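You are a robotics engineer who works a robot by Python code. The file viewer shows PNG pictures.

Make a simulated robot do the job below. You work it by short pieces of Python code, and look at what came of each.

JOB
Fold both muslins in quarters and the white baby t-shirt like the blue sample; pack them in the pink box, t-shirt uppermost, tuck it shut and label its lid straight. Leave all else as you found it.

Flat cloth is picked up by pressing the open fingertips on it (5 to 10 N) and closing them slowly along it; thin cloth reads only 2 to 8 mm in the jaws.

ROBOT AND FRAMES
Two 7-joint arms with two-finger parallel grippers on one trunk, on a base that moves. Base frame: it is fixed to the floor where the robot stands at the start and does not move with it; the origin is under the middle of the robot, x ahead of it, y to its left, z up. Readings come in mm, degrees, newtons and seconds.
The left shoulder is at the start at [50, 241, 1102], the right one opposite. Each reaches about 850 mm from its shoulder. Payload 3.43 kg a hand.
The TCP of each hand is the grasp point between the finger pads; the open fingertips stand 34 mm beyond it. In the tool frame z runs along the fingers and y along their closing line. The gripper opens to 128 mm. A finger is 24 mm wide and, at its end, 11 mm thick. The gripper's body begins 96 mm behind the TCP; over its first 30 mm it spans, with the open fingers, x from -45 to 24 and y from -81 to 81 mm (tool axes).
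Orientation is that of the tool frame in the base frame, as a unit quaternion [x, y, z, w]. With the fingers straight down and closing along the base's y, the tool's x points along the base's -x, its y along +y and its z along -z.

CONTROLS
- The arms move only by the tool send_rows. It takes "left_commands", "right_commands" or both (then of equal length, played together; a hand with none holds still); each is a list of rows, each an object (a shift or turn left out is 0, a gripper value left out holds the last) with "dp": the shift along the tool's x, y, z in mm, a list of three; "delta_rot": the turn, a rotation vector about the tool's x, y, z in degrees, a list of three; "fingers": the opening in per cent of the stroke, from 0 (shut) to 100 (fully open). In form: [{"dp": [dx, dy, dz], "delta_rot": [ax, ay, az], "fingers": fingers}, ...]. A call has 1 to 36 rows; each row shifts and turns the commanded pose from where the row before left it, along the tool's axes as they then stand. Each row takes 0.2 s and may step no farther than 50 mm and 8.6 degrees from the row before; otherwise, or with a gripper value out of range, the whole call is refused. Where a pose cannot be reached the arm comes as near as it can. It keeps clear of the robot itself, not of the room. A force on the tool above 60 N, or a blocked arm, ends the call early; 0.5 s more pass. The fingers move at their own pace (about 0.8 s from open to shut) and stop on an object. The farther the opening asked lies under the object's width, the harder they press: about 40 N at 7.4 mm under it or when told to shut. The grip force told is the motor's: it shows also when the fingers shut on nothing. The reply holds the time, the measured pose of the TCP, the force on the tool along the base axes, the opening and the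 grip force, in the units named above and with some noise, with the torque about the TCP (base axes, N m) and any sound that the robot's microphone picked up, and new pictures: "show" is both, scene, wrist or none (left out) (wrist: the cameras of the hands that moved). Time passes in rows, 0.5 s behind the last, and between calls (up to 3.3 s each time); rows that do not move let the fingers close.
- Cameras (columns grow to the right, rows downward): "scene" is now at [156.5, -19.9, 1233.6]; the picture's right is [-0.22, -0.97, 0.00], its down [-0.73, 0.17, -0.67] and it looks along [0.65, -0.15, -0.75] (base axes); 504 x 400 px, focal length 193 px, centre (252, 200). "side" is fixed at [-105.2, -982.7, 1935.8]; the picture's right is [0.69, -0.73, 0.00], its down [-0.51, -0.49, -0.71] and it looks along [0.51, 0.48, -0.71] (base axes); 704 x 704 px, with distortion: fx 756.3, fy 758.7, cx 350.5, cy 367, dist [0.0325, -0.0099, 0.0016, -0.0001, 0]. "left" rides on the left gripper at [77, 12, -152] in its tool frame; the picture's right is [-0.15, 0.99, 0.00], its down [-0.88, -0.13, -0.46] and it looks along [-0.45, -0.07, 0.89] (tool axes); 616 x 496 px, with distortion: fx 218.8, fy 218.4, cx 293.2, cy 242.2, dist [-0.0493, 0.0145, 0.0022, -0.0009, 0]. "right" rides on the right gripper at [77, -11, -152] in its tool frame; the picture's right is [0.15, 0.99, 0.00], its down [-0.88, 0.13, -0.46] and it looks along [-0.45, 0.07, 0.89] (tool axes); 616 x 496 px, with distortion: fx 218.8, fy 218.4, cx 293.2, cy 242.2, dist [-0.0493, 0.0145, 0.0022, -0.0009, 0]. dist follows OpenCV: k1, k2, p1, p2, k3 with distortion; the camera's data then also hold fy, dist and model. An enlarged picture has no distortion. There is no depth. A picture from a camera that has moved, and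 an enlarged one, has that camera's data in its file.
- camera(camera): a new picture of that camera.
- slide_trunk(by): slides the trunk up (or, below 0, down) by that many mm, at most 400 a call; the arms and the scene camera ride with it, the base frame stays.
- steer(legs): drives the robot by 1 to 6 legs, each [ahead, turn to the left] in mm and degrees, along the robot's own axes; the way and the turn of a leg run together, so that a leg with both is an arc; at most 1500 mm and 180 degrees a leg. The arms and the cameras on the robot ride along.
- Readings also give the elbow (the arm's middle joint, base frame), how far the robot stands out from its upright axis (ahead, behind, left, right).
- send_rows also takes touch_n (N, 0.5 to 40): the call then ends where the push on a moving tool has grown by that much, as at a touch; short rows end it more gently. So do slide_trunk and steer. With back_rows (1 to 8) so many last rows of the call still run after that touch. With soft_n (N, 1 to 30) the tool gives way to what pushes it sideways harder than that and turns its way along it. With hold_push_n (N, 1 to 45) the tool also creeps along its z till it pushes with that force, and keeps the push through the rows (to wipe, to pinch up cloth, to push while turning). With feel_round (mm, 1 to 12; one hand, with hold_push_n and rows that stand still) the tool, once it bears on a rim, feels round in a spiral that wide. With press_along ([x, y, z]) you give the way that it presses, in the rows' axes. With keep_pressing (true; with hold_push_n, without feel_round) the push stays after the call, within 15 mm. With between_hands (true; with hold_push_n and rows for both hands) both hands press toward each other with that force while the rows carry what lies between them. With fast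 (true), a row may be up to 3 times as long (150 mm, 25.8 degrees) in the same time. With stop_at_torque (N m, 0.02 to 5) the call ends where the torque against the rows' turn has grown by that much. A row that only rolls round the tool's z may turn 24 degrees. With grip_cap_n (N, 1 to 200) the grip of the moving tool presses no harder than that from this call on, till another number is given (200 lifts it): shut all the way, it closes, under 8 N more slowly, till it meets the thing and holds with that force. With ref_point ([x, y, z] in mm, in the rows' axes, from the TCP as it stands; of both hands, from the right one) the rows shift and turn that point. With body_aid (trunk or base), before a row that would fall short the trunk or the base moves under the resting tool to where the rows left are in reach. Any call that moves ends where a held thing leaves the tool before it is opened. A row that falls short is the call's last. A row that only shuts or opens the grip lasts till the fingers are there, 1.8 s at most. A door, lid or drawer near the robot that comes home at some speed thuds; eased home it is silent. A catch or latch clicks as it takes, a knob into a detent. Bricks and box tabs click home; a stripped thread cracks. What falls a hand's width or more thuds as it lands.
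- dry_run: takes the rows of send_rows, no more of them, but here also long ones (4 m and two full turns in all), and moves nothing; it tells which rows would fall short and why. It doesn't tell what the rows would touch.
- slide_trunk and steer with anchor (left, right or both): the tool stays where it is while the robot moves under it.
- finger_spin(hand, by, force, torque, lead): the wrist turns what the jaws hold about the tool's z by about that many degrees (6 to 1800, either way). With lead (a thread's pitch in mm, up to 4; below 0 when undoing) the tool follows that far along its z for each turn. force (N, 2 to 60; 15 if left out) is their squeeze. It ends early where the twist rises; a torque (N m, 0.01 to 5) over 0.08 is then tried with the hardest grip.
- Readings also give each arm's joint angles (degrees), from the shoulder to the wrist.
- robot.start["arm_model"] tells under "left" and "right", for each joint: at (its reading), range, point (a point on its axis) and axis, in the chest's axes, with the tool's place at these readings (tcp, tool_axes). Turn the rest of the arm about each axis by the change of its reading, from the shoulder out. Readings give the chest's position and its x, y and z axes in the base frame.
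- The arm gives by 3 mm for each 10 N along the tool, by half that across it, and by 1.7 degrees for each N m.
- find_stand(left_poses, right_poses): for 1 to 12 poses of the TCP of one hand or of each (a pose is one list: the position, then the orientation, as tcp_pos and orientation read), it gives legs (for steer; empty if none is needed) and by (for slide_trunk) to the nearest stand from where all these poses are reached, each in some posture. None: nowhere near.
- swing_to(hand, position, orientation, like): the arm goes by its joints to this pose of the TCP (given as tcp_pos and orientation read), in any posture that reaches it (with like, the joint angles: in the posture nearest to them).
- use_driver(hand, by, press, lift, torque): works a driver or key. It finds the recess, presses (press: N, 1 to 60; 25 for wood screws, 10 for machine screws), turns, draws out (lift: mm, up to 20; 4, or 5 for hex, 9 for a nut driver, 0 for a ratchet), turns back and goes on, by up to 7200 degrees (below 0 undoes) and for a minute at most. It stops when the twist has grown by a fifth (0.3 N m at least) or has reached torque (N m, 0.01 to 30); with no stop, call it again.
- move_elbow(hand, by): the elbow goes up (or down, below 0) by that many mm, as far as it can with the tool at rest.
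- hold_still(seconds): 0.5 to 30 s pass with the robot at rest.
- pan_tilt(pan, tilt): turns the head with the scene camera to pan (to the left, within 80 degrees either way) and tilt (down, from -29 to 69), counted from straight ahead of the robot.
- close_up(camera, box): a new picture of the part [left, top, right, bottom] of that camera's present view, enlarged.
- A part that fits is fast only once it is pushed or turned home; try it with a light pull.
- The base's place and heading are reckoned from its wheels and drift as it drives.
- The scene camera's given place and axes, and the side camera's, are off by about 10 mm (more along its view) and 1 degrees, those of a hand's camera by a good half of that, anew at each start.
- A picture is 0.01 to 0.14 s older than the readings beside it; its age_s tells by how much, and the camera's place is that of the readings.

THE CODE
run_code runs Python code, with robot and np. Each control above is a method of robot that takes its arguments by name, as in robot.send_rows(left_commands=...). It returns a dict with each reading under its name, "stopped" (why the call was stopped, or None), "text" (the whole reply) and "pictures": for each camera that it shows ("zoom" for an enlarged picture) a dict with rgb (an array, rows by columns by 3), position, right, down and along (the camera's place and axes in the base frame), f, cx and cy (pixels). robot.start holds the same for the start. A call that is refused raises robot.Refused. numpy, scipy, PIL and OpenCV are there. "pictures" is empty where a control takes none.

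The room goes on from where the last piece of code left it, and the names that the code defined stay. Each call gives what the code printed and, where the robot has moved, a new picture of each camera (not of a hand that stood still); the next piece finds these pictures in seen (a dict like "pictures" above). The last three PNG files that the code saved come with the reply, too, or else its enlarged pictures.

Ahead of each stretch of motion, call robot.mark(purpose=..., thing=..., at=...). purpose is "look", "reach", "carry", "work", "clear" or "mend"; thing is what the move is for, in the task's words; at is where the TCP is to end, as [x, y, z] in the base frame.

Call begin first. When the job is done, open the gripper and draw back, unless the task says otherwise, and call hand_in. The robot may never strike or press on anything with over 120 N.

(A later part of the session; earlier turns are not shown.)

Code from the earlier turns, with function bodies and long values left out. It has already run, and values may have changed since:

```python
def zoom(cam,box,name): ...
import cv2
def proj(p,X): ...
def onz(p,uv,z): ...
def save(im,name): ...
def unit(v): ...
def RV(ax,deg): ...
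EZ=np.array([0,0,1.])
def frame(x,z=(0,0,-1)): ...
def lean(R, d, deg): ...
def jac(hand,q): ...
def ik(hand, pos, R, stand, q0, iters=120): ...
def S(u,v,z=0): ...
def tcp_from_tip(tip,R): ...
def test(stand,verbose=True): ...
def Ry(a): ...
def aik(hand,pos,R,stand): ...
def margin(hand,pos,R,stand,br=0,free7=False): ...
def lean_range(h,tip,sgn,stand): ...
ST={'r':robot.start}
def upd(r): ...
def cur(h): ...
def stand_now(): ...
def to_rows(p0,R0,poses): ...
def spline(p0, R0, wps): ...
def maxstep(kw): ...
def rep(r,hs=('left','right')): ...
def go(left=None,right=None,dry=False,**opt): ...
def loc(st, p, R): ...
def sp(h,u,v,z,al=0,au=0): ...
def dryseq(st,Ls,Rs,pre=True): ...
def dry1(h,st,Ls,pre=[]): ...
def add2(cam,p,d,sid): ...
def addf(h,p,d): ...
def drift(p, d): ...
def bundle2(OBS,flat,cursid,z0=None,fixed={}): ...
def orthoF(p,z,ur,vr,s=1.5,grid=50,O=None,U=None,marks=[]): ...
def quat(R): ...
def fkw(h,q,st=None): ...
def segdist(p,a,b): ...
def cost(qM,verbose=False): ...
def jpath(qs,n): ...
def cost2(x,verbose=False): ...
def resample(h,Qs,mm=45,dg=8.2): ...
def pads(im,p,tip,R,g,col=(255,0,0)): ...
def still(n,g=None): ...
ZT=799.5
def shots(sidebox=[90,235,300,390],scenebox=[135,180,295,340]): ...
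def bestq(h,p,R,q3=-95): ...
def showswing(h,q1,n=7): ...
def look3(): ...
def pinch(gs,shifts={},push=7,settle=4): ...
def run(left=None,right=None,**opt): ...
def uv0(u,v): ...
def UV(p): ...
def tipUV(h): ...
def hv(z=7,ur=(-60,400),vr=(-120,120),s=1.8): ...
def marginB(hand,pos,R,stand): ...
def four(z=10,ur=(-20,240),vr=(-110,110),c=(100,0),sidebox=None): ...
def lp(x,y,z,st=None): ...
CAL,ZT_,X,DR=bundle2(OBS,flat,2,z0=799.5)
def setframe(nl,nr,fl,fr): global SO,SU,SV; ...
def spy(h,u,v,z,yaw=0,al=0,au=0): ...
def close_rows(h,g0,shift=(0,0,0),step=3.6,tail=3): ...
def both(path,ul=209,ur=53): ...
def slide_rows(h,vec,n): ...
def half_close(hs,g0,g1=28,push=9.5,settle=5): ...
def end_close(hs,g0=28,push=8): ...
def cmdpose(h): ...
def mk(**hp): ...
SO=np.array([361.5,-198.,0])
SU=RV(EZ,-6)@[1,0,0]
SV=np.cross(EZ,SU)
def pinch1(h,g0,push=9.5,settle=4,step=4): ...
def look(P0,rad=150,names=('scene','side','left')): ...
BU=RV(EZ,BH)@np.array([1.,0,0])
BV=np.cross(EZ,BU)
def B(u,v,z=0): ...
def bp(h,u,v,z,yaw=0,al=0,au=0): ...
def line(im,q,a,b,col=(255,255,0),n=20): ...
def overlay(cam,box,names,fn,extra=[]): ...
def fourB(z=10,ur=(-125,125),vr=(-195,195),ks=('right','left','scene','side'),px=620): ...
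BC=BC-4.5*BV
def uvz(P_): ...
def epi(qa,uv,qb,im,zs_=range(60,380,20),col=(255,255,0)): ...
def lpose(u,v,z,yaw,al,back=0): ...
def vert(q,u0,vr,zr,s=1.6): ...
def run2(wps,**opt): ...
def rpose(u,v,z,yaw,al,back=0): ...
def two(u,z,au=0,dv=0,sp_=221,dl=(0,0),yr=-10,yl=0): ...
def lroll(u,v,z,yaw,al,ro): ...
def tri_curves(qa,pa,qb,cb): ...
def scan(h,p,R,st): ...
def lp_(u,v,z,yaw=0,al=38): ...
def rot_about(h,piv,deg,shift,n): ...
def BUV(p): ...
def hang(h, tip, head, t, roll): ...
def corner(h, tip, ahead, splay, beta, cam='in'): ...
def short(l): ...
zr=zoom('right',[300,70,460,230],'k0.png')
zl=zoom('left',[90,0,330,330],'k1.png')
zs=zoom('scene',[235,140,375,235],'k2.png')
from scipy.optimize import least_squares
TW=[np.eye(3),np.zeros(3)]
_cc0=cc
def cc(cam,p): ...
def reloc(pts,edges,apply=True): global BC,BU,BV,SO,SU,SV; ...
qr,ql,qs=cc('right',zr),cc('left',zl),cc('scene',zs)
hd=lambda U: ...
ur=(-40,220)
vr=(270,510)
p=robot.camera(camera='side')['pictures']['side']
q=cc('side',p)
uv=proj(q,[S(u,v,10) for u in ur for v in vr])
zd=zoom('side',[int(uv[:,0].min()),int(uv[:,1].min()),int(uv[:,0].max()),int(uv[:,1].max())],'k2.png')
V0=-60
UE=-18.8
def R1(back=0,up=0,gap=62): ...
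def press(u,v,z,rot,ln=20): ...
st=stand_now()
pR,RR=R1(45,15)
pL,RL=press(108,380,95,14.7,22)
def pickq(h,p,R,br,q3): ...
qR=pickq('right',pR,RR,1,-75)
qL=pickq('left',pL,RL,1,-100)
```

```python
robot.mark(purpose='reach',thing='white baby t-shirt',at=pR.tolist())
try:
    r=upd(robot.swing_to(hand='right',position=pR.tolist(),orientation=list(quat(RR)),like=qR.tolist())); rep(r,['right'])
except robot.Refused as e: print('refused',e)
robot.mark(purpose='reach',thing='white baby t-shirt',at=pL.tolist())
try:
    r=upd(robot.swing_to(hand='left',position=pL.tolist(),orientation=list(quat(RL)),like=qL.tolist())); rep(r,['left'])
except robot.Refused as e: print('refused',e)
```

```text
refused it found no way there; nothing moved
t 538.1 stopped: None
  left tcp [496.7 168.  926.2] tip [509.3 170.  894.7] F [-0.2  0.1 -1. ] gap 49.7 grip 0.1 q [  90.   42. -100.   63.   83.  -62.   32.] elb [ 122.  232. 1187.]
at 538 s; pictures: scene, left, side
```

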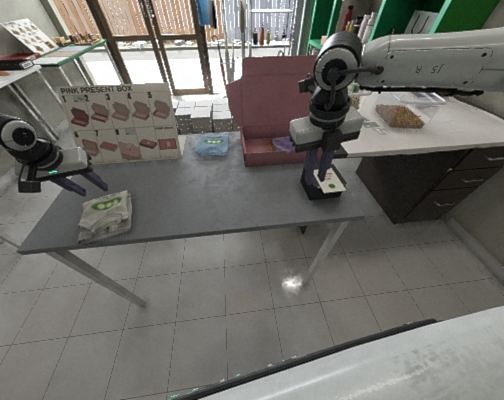

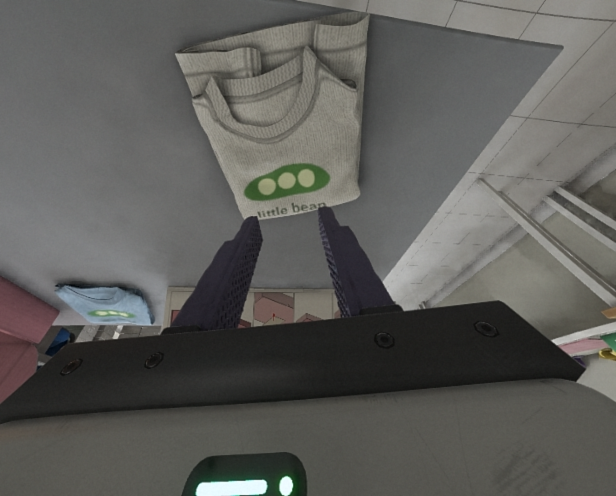

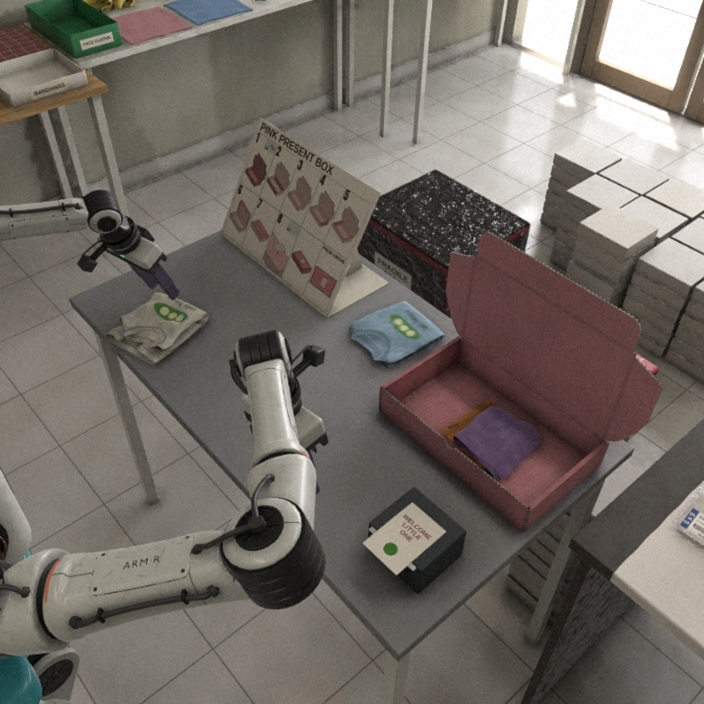

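```python
def swingdev(h,q1):
    q0=np.array(ST['r'][h+'_joint angles']); Ps=[]
    for t in np.linspace(0,1,13):
        p,R,pts=fkw(h,q0+(q1-q0)*t); Ps.append(p)
    Ps=np.array(Ps); d=unit(Ps[-1]-Ps[0]); s=np.clip((Ps-Ps[0])@d,0,np.linalg.norm(Ps[-1]-Ps[0]))
    return np.linalg.norm(Ps-Ps[0]-s[:,None]*d,axis=1).max(),Ps[:,2].min()
print('R1 dev',swingdev('right',qR))
for head in (20,35,50):
  for tl in (0,20):
    for tip in ([300,-250,870],[310,-290,900]):
        z=RV(EZ,head)@np.array([np.cos(np.radians(tl)),0,-np.sin(np.radians(tl))]); R=frame(np.cross(z,EZ),z); p=np.array(tip)-34*z
        try: q=pickq('right',p,R,1,-90)
        except Exception as e: print(head,tl,tip,'none'); continue
        print(head,tl,tip,q.round(),np.round(swingdev('right',q)))
for nm,(p,R) in dict(pre=(pR,RR),R1=R1()).items():
    print(nm,robot.dry_run(right_commands=to_rows(*cur('right'),[(p,R)]))['text'])
```

```text
R1 dev (np.float64(190.7323320477087), np.float64(834.4471696122912))
20 0 [300, -250, 870] [ 26.  39. -90. 113. -70. -65.  16.] [120. 870.]
20 0 [310, -290, 900] [ 29.  48. -90. 120. -67. -64.  17.] [128. 900.]
20 20 [300, -250, 870] [ 36.  42. -89. 128. -33. -69.  -5.] [165. 882.]
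20 20 [310, -290, 900] [ 44.  51. -92. 134. -28. -67.  -2.] [168. 912.]
35 0 [300, -250, 870] [ 30.  49. -90. 113. -80. -47.  32.] [ 73. 870.]
35 0 [310, -290, 900] [ 36.  58. -93. 118. -79. -46.  36.] [ 78. 893.]
35 20 [300, -250, 870] [ 41.  53. -90. 128. -31. -45.  -3.] [123. 882.]
35 20 [310, -290, 900] [ 45.  63. -89. 132. -27. -39.  -3.] [127. 912.]
50 0 [300, -250, 870] [  35.   55.  -88.  107. -106.  -33.   63.] [ 53. 857.]
50 0 [310, -290, 900] [  40.   62.  -90.  111. -110.  -33.   71.] [ 59. 875.]
50 20 [300, -250, 870] [ 50.  60. -93. 122. -35. -20.   3.] [ 79. 882.]
50 20 [310, -290, 900] [ 52.  68. -90. 124. -32. -13.   4.] [ 81. 912.]
pre right hand would fall short: row 1 (row 1: joint 5 at its end (1 is at the shoulder); short by 149.0 mm and 65.0 degrees; another posture of the arm reaches the last pose; with body_aid the robot looks for a place from which the rows are in reach)
R1 right hand would fall short: row 1 (row 1: joint 5 at its end (1 is at the shoulder); short by 147.0 mm and 65.0 degrees; another posture of the arm reaches the last pose; with body_aid the robot looks for a place from which the rows are in reach)
at 538 s; pictures: scene, side
```

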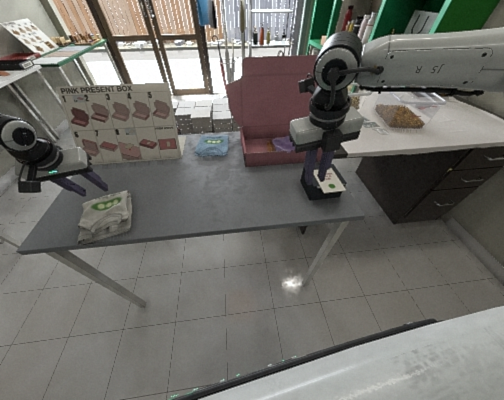

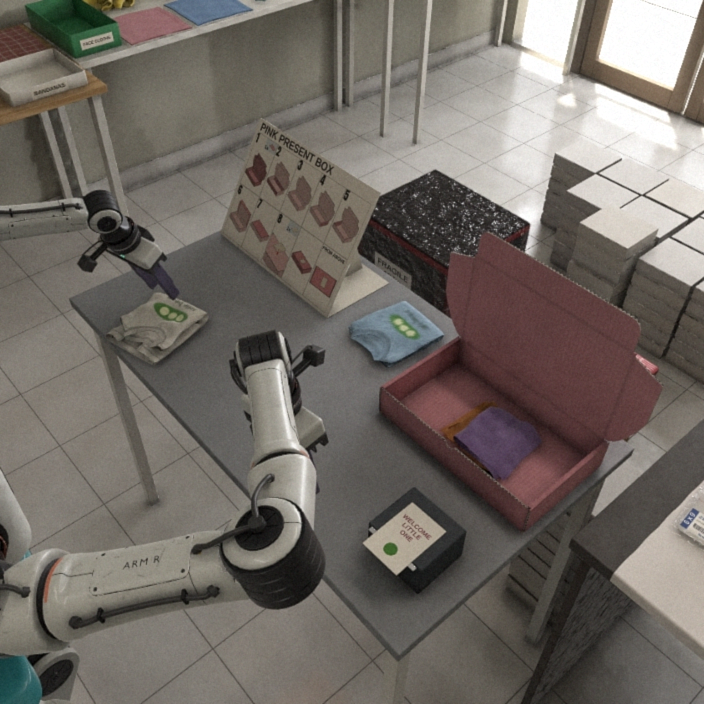

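```python
def hull(p,R,gap=30):
    pts=[[x,y,z] for x in (-45,24) for y in (-81,0,81) for z in (-96,-126)]+[[x,s*(gap/2+11),34] for x in (-12,12) for s in (-1,1)]+[[x,s*(gap/2+25),-90] for x in (-14,14) for s in (-1,1)]+[[102,y,z] for y in (-32,32) for z in (-135,-175)]+[[50*np.cos(a),50*np.sin(a),z] for a in np.arange(0,6.2,.785) for z in (-160,-236)]
    return p+np.array(pts)@R.T
def tabclear(p,R,gap=30):
    H=hull(p,R,gap); u=(H-SO)@SU; return np.min(np.maximum(UE-u,H[:,2]-ZT))
z=RV(EZ,18)@np.array([1.,0,0]); Rm_=frame(np.cross(z,EZ),z); pm=np.array([298,-262,868.])-34*z
qm=pickq('right',pm,Rm_,1,-88); print(qm.round(),swingdev('right',qm))
q0=np.array(ST['r']['right_joint angles']); print([round(tabclear(*fkw('right',q0+(qm-q0)*t)[:2])) for t in np.linspace(0,1,11)])
robot.mark(purpose='reach',thing='white baby t-shirt',at=pm.tolist())
try:
    r=upd(robot.swing_to(hand='right',position=pm.tolist(),orientation=list(quat(Rm_)),like=qm.tolist())); rep(r,['right'])
    go(right=[(6,*R1(25,2),62),(3,*R1(8,0),62),(2,*R1(),62)],dry=True)
except robot.Refused as e: print('refused',e)
```

```text
[ 25.  40. -90. 114. -70. -67.  16.] (np.float64(127.43811113246814), np.float64(867.9328974386247))
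[180, 126, 84, 61, 60, 68, 62, 77, 81, 68, 42]
t 542.2 stopped: None
  right tcp [ 265.5 -272.5  867.8] tip [ 297.8 -261.9  867.8] F [ 1.9 -0.2 -0.4] gap 22.3 grip 0.1 q [ 22.  40. -86. 113. -72. -65.  16.] elb [  -5. -629.  960.]
{'right_commands': (np.float64(13.4), np.float64(4.1), 11)}
every row is in reach
at 542 s; pictures: scene, right, side
```

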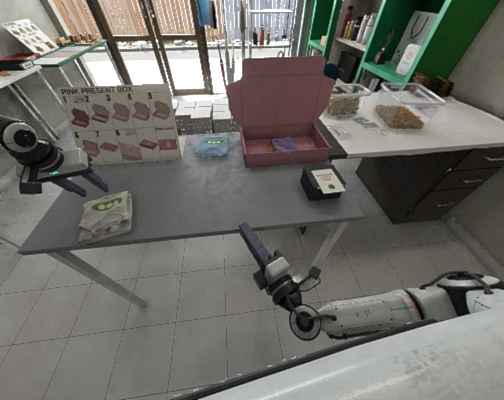

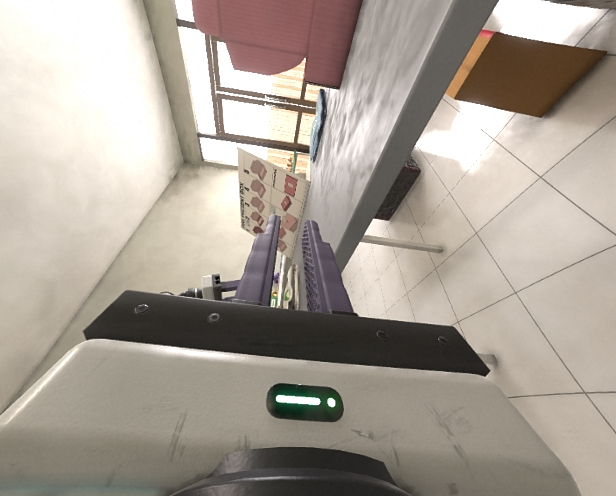

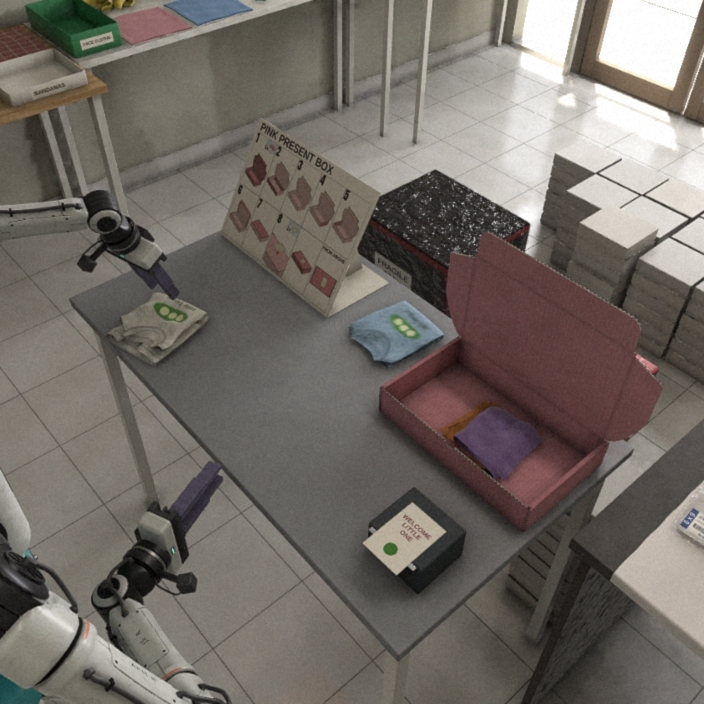

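```python
def shelf(h,v,head,stand=3,zpad=-4,gap=62,up=7):
    d=RV(EZ,head)@SU; z=d*np.cos(np.radians(up))+EZ*np.sin(np.radians(up))
    x=np.cross(d,EZ)*(1 if h=='right' else -1); R=frame(x,z); n=R[:,1]*np.sign(R[2,1])
    ue=UE-0.0101*(v-V0)
    tip=S(ue-stand-12*abs(np.sin(np.radians(head-0.6))),v,zpad)+n*gap/2
    return tip-34*z,R
robot.mark(purpose='reach',thing='white baby t-shirt',at=shelf('right',V0,0.6,4)[0].tolist())
r=run(right=[(5,*shelf('right',V0,2,24,0),62),(4,*shelf('right',V0,0.6,4),62)],left=[(5,*press(118,388,48,14.7,22),68),(4,*press(120,389,24,14.7,22),68)])
z=zoom('right',[230,130,400,290],'k0.png')
P=look(S(-18,V0,0),70,('scene','side')); 
import shutil; save(z['rgb'],'k2.png')
```

```text
t 544.5 stopped: None
  left tcp [508.4 175.  855.7] tip [521.  177.  824.2] F [ 0.1 -0.1  0. ] gap 67.6 grip 0.0 q [ 82.  37. -99.  52.  83. -55.  27.] elb [ 135.  212. 1151.]
  right tcp [ 296.8 -251.1  822.7] tip [ 330.4 -254.4  826.9] F [ 1.9 -1.3 -1.4] gap 62.3 grip 0.0 q [ 17.  14. -81.  83. -79. -85.  18.] elb [  -8. -500.  900.]
  | left joints allow a turn about the tool's z of: [200.0, -140.0]
  | right joints allow a turn about the tool's z of: [150.0, -210.0]
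at 545 s; pictures: scene, right, left, side, k0.png, k1.png, k2.png
```

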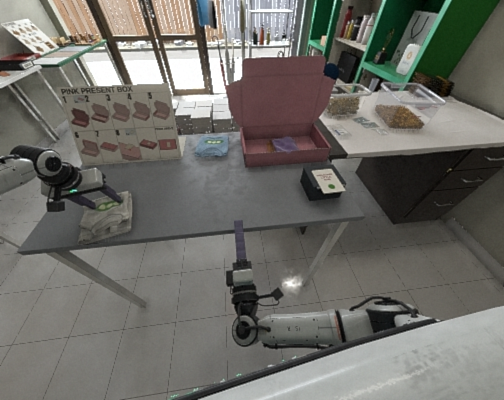

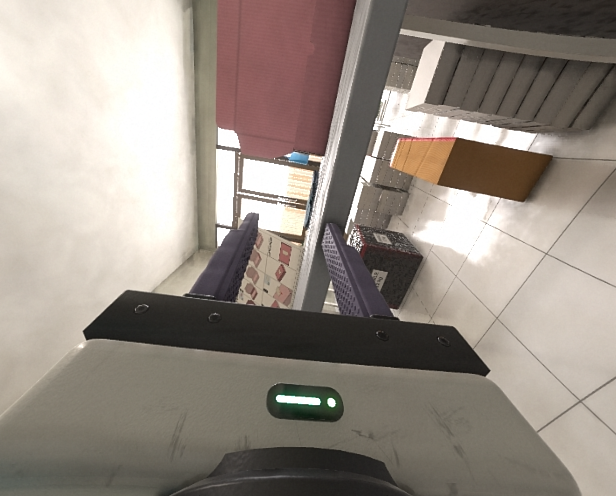

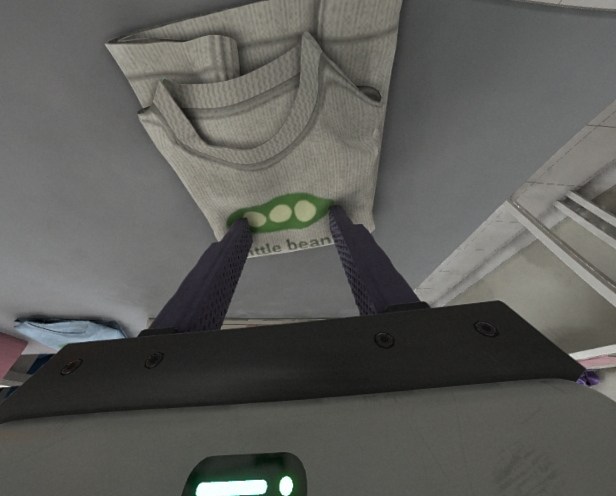

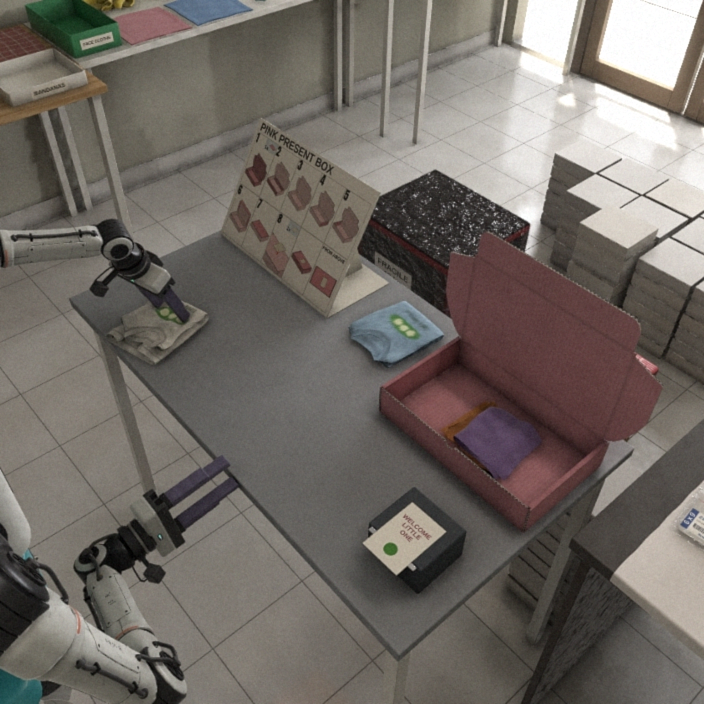

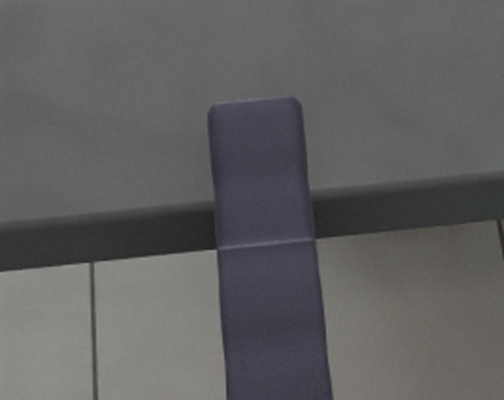

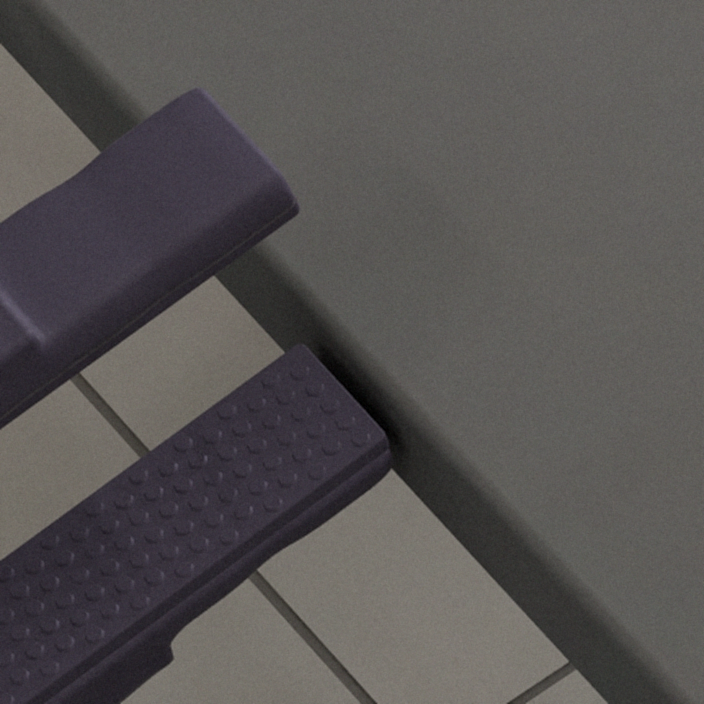

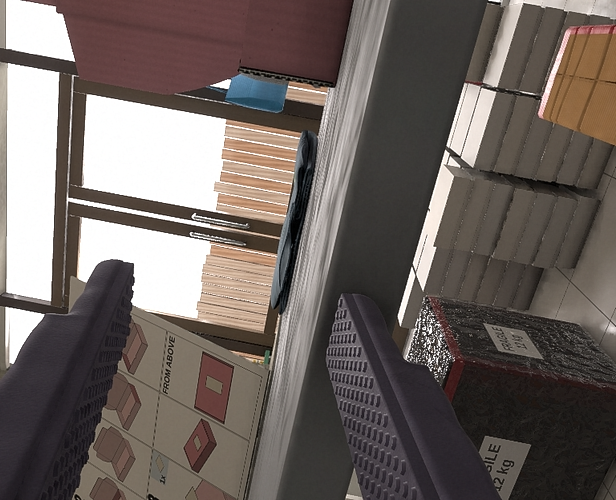

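```python
robot.mark(purpose='reach',thing='white baby t-shirt',at=press(120,389,12,14.7,22)[0].tolist())
pa=(cur('left')[1].T@np.array([0,0,-1.])).tolist()
r=upd(robot.send_rows(left_commands=still(6),hold_push_n=5,press_along=pa,keep_pressing=True)); rep(r,['left']); print(tipUV('left'))
ur=(-40,220); vr=(270,510)
def shirtview(ur,vr,z=6,ks=('left','side'),s=2.4):
    o=[];P={}
    for k in ks:
        p=robot.camera(camera=k)['pictures'][k]; q=cc(k,p); uv=proj(q,[S(u,v,z) for u in ur for v in vr]); H,W=p['rgb'].shape[:2]
        box=[max(0,uv[:,0].min()),max(0,uv[:,1].min()),min(W,uv[:,0].max()),min(H,uv[:,1].max())]
        if k in ('side','scene'): p=robot.close_up(camera=k,box=[int(x) for x in box])['pictures']['zoom']
        P[k]=p; o.append(orthoF(cc(k,p),ZT+z,ur,vr,s,grid=20))
    save(np.clip(P['side']['rgb']*1.3,0,255).astype(np.uint8),'k2.png'); save(np.hstack(o),'o1.png'); return P
P=shirtview(ur,vr)
```

```text
t 545.9 stopped: None
  left tcp [508.3 174.9 846.2] tip [520.9 176.9 814.7] F [ 0.  -0.4  2.7] gap 67.9 grip 0.3 q [ 80.  36. -98.  51.  82. -54.  27.] elb [ 135.  210. 1145.]
  | left joints allow a turn about the tool's z of: [190.0, -140.0]
[119.3 387.9  15.2]
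at 546 s; pictures: scene, left, side, k2.png, o1.png
```

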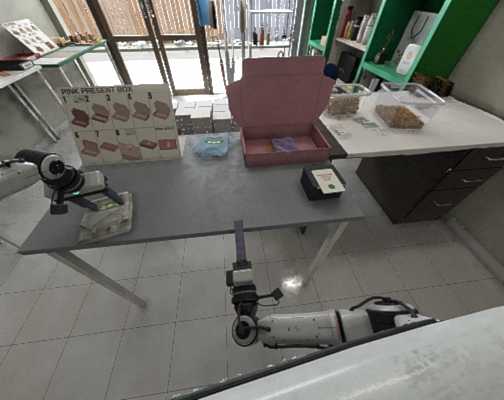

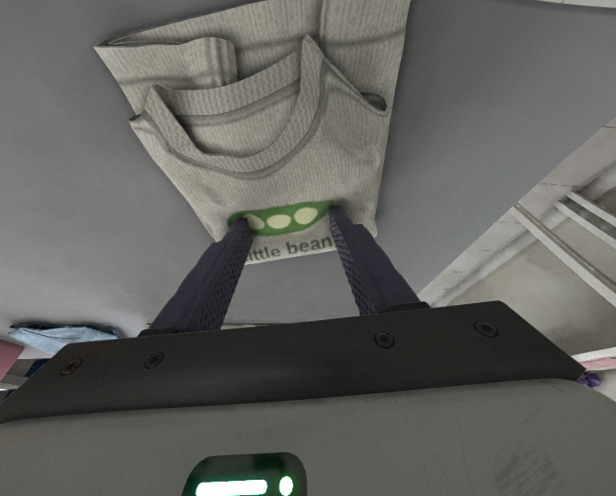

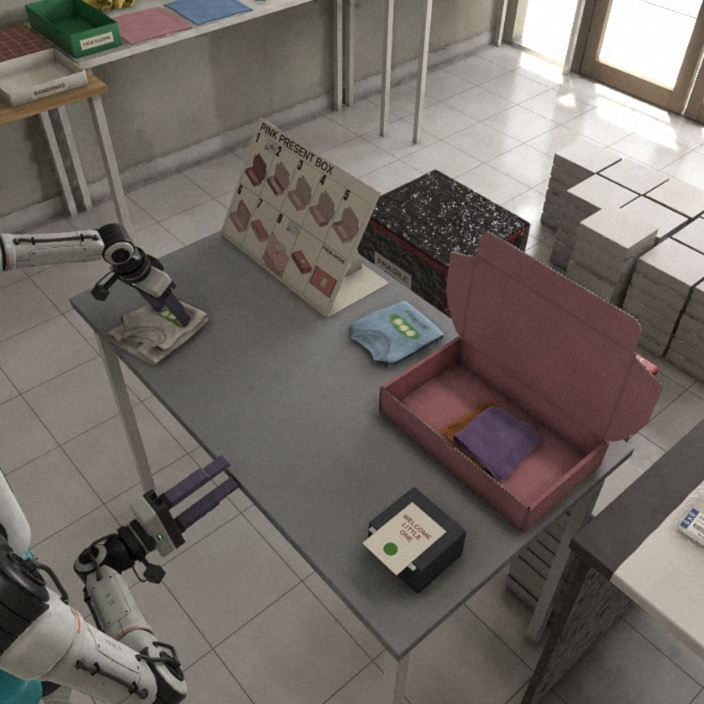

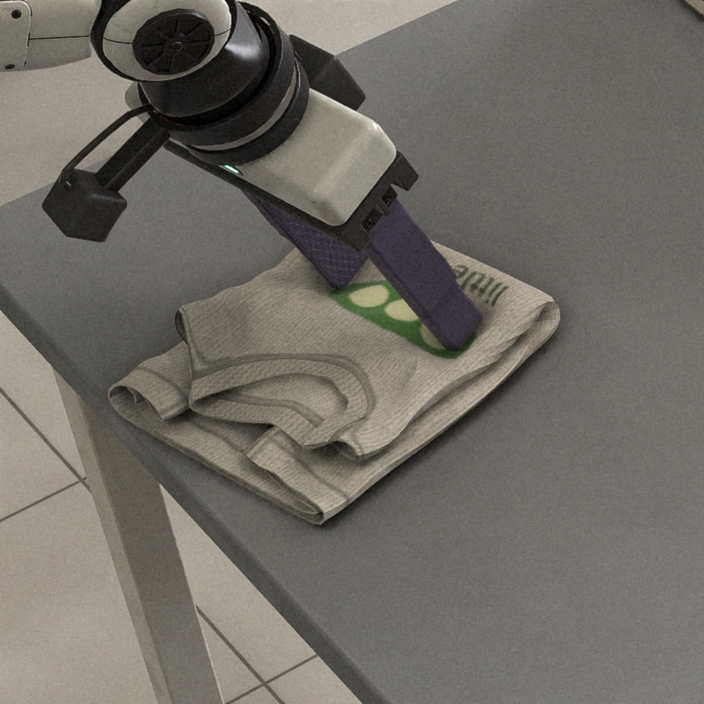

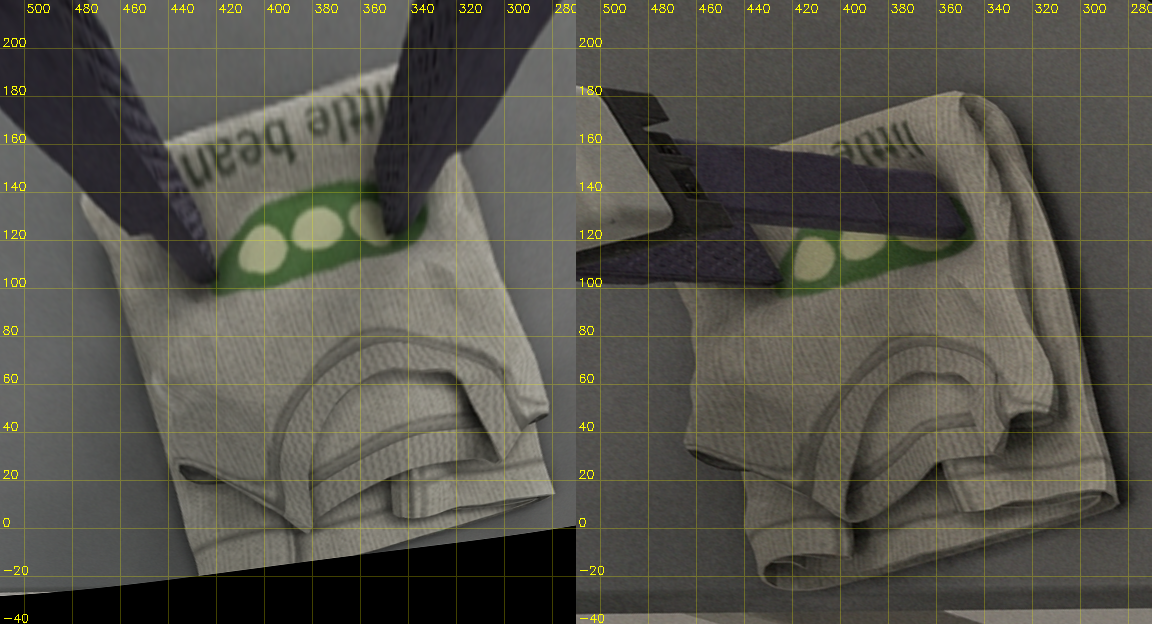

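```python
def slide_path(h,wps):
    # wps: (n,u,v,dyaw) for the tip; height and lean are kept
    p,R=cur(h); z=(p+34*R[:,2])[2]-ZT; W=[]
    for n,u,v,dy in wps:
        Q=RV(EZ,dy)@R; W.append((n,S(u,v,z)-34*Q[:,2],Q,None))
    poses=spline(p,R,W); return to_rows(p,R,[q[:2] for q in poses]),poses
rows,poses=slide_path('left',[(6,134,320,-8),(8,152,140,-26),(7,160,-20,-39),(5,147,-62.4,-42.1)])
print(max(np.linalg.norm(r_['dp']) for r_ in rows),len(rows)); d=robot.dry_run(left_commands=rows); print(d['text'])
if 'every row' in d['text']:
    robot.mark(purpose='carry',thing='white baby t-shirt',at=poses[-1][0].tolist())
    r=upd(robot.send_rows(left_commands=rows,hold_push_n=5,press_along=pa,keep_pressing=True)); rep(r,['left']); print(tipUV('left'))
    P=shirtview((-60,220),(-170,90))
```

```text
26.06275645989347 26
every row is in reach
t 551.7 stopped: None
  left tcp [ 494.3 -266.3  845. ] tip [ 505.2 -273.3  813.6] F [2.6 0.1 4.9] gap 67.9 grip 0.7 q [ 76. -15. -88.  22.  77. -57.   4.] elb [ 171.  -58. 1120.]
  | left joints allow a turn about the tool's z of: [170.0, -170.0]
[149.5 -61.6  14.1]
at 552 s; pictures: scene, left, side, k2.png, o1.png
```

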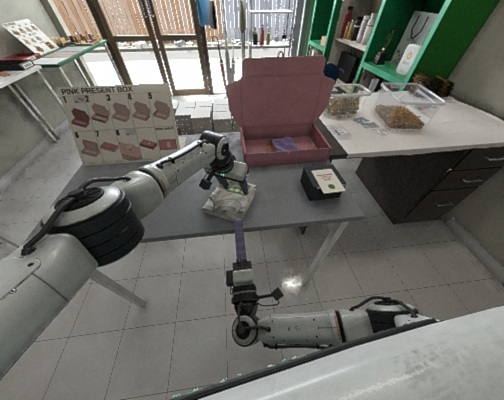

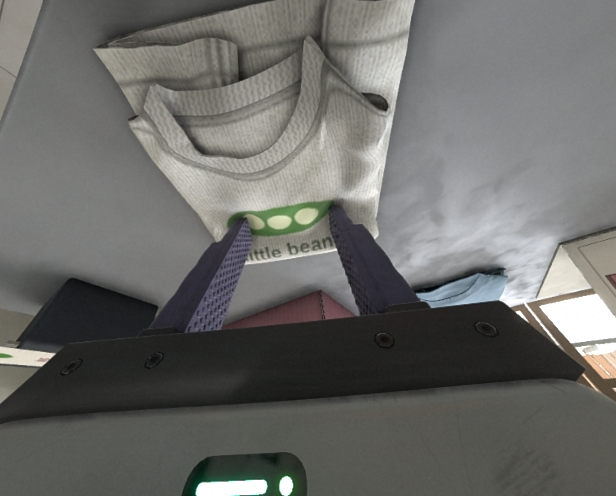

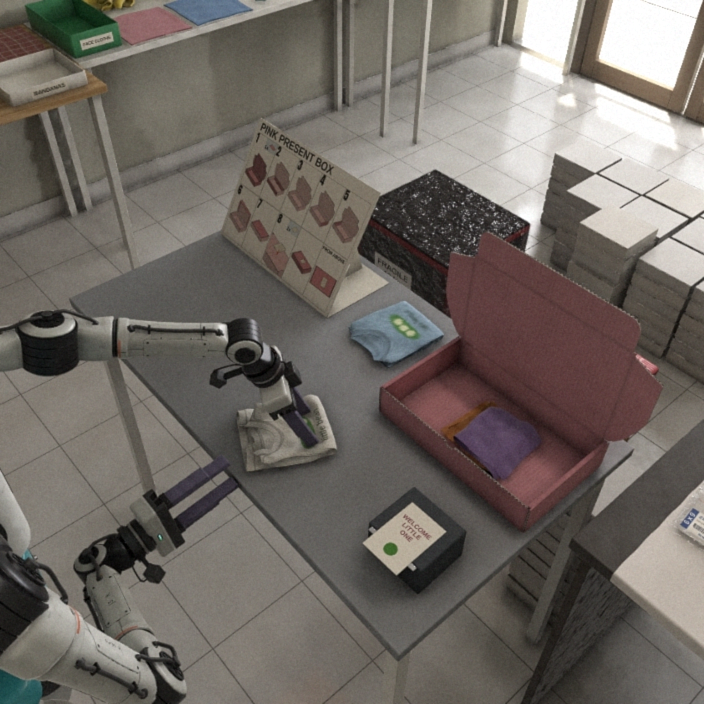

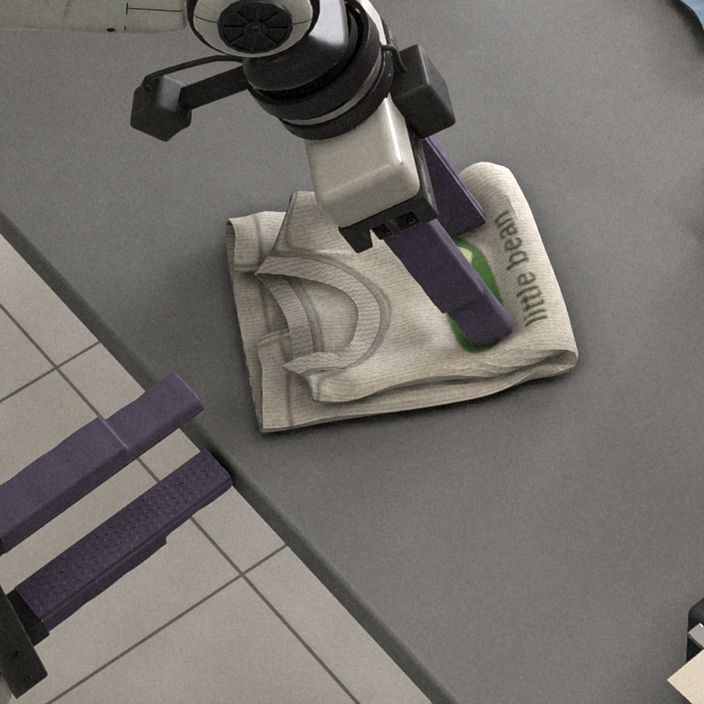

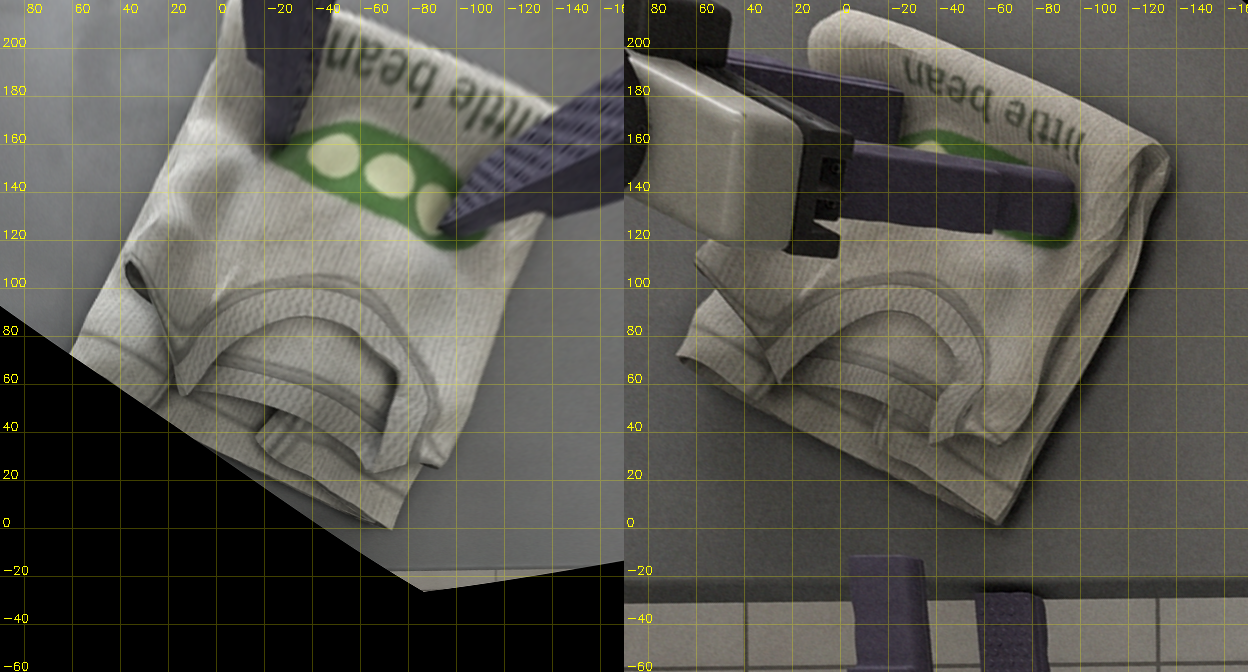

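```python
t=tipUV('left'); rows,poses=slide_path('left',[(7,t[0]-58,t[1]-2,0)])
robot.mark(purpose='carry',thing='white baby t-shirt',at=poses[-1][0].tolist())
d=robot.dry_run(left_commands=rows); print(d['text'])
if 'every row' in d['text']:
    r=upd(robot.send_rows(left_commands=rows,hold_push_n=5,press_along=pa,keep_pressing=True)); rep(r,['left']); print(tipUV('left'))
    P=look(S(-25,V0+15,5),85,('side','right','left'))
```

```text
every row is in reach
t 554.2 stopped: None
  left tcp [ 436.  -262.8  845. ] tip [ 447.  -270.   813.6] F [ 1.5 -0.9  5.5] gap 67.9 grip 0.0 q [ 76.   0. -92.  58.  68. -60.  28.] elb [ 184.   25. 1114.]
  | left joints allow a turn about the tool's z of: [200.0, -150.0]
[ 91.3 -64.2  14.1]
at 554 s; pictures: scene, left, side, k0.png, k1.png, k2.png
```

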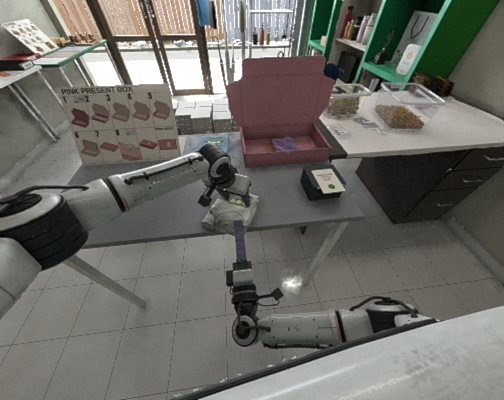

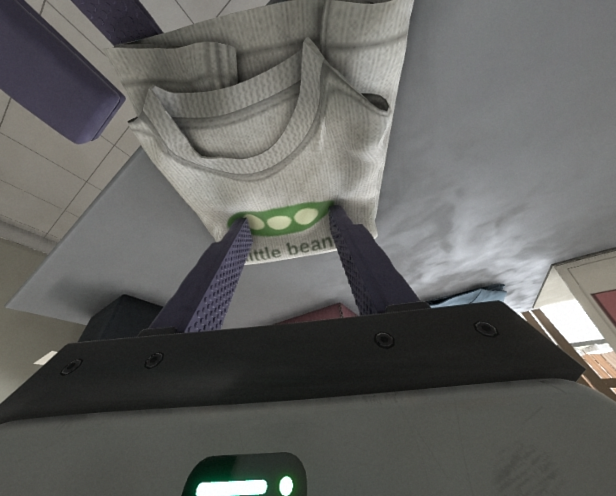

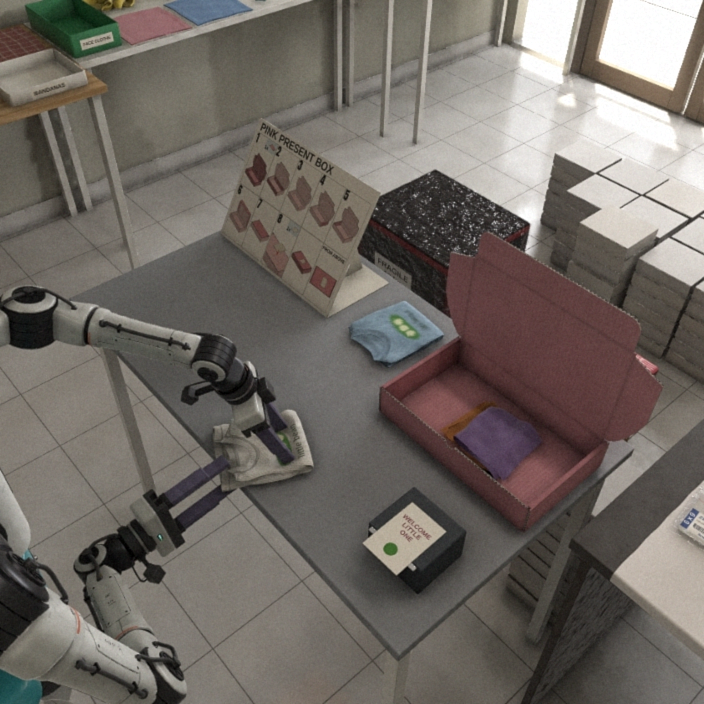

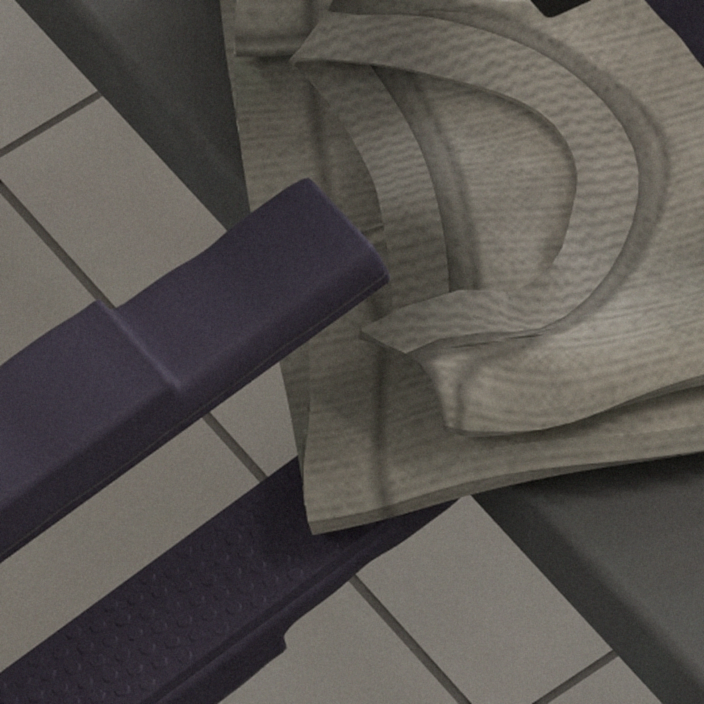

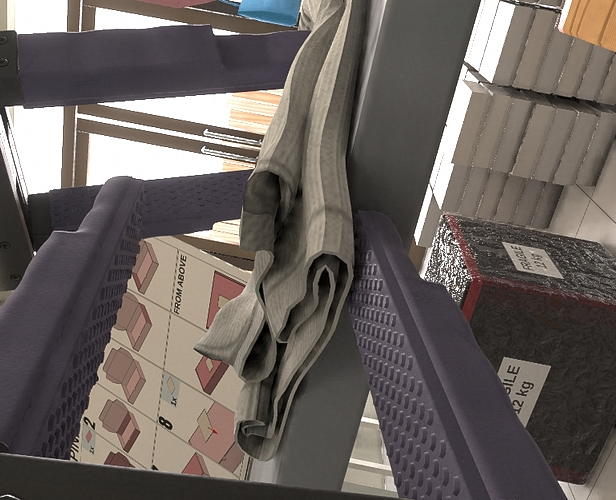

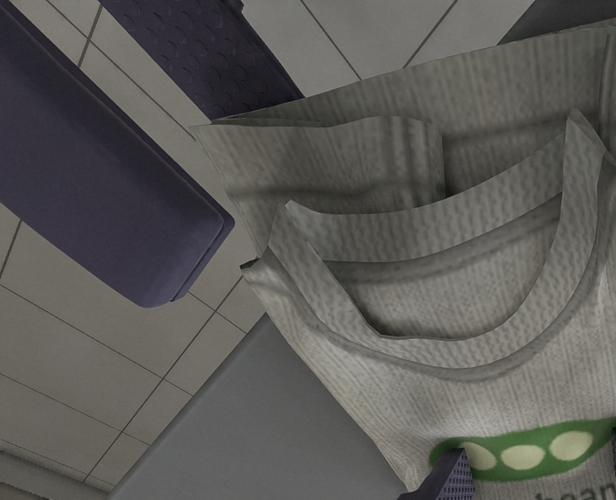

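```python
t=tipUV('left'); rows,poses=slide_path('left',[(6,t[0]-40,t[1]-1,0)])
robot.mark(purpose='carry',thing='white baby t-shirt',at=poses[-1][0].tolist())
d=robot.dry_run(left_commands=rows); print(d['text'])
if 'every row' in d['text']:
    r=upd(robot.send_rows(left_commands=rows,hold_push_n=5,press_along=pa,keep_pressing=True)); rep(r,['left']); print(tipUV('left'))
    P=look(S(-35,V0+25,5),100,('side','right','scene'))
```

```text
every row is in reach
t 556.0 stopped: None
  left tcp [ 396.  -259.6  845.1] tip [ 407.  -266.7  813.7] F [ 1.8 -2.1  5. ] gap 67.9 grip 0.2 q [ 75.   6. -93.  72.  64. -63.  37.] elb [ 183.   53. 1112.]
  | left joints allow a turn about the tool's z of: [210.0, -170.0]
[ 51.1 -65.1  14.2]
at 556 s; pictures: scene, left, side, k0.png, k1.png, k2.png
```

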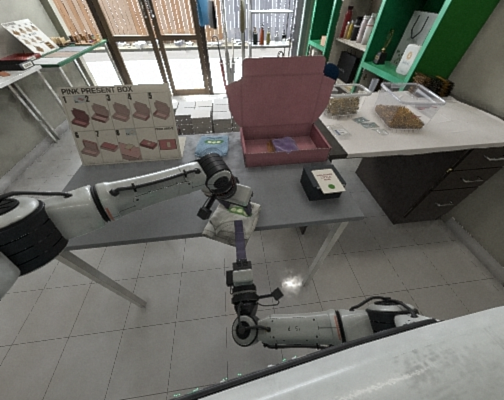

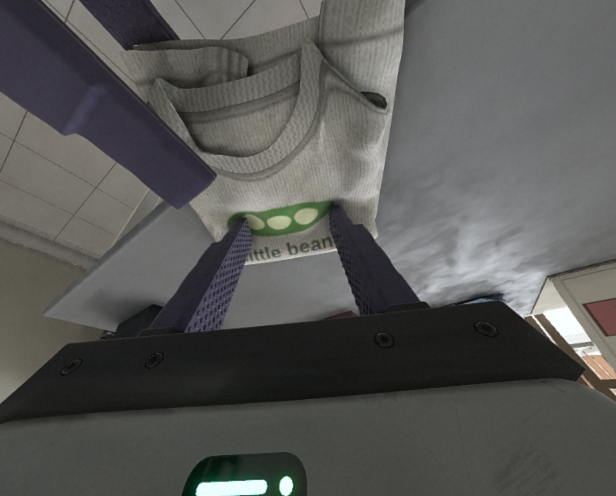

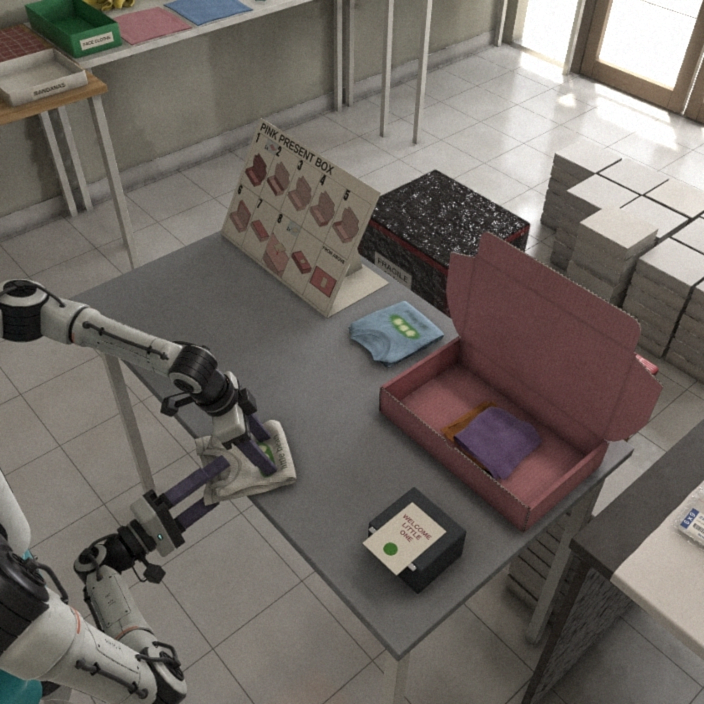

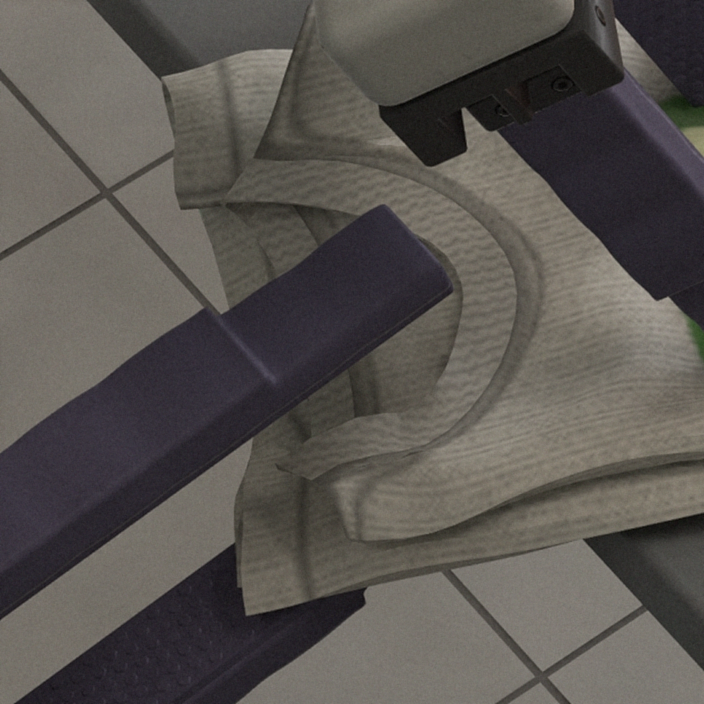

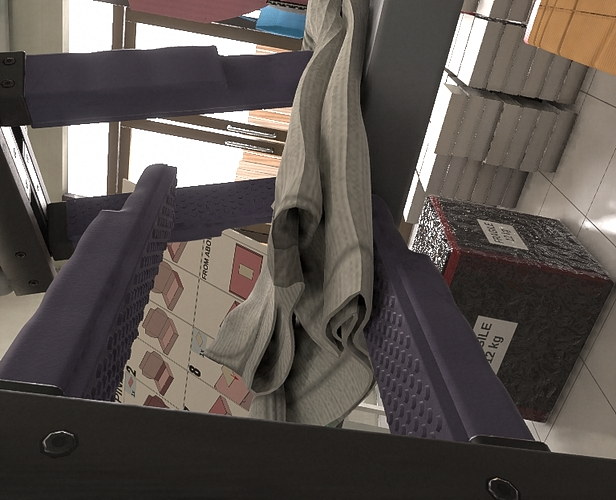

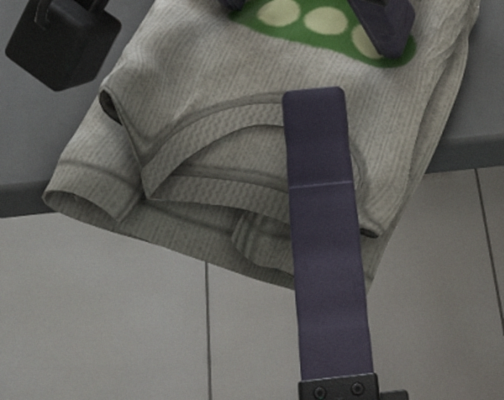

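```python
robot.mark(purpose='reach',thing='white baby t-shirt',at=shelf('right',V0,0.6,4,-1,8,0)[0].tolist())
gs=[54,46,38,30,23,17,12]
poses=[(*shelf('right',V0,0.6,4,-4+3*min(1,(i+1)/4),g,7*max(0,1-(i+1)/4)),g) for i,g in enumerate(gs)]
rows=to_rows(*cur('right'),poses)
r=upd(robot.send_rows(right_commands=rows,grip_cap_n=12)); rep(r)
P=look(S(-35,V0+25,5),100,('side','right','scene'))
```

```text
t 558.1 stopped: None
  left tcp [ 395.8 -259.5  845.2] tip [ 406.7 -266.6  813.8] F [ 1.7 -2.1  4.7] gap 67.9 grip 0.3 q [ 75.   6. -93.  72.  64. -63.  37.] elb [ 183.   53. 1112.]
  right tcp [ 299.4 -250.7  804.8] tip [ 333.3 -253.9  804.8] F [-0.3 -1.4  0.2] gap 38.4 grip 0.1 q [ 16.  14. -79.  86. -73. -81.  15.] elb [ -13.  -504.   899.9]
  | right joints allow a turn about the tool's z of: [150.0, -220.0]
at 559 s; pictures: scene, right, side, k0.png, k1.png, k2.png
```

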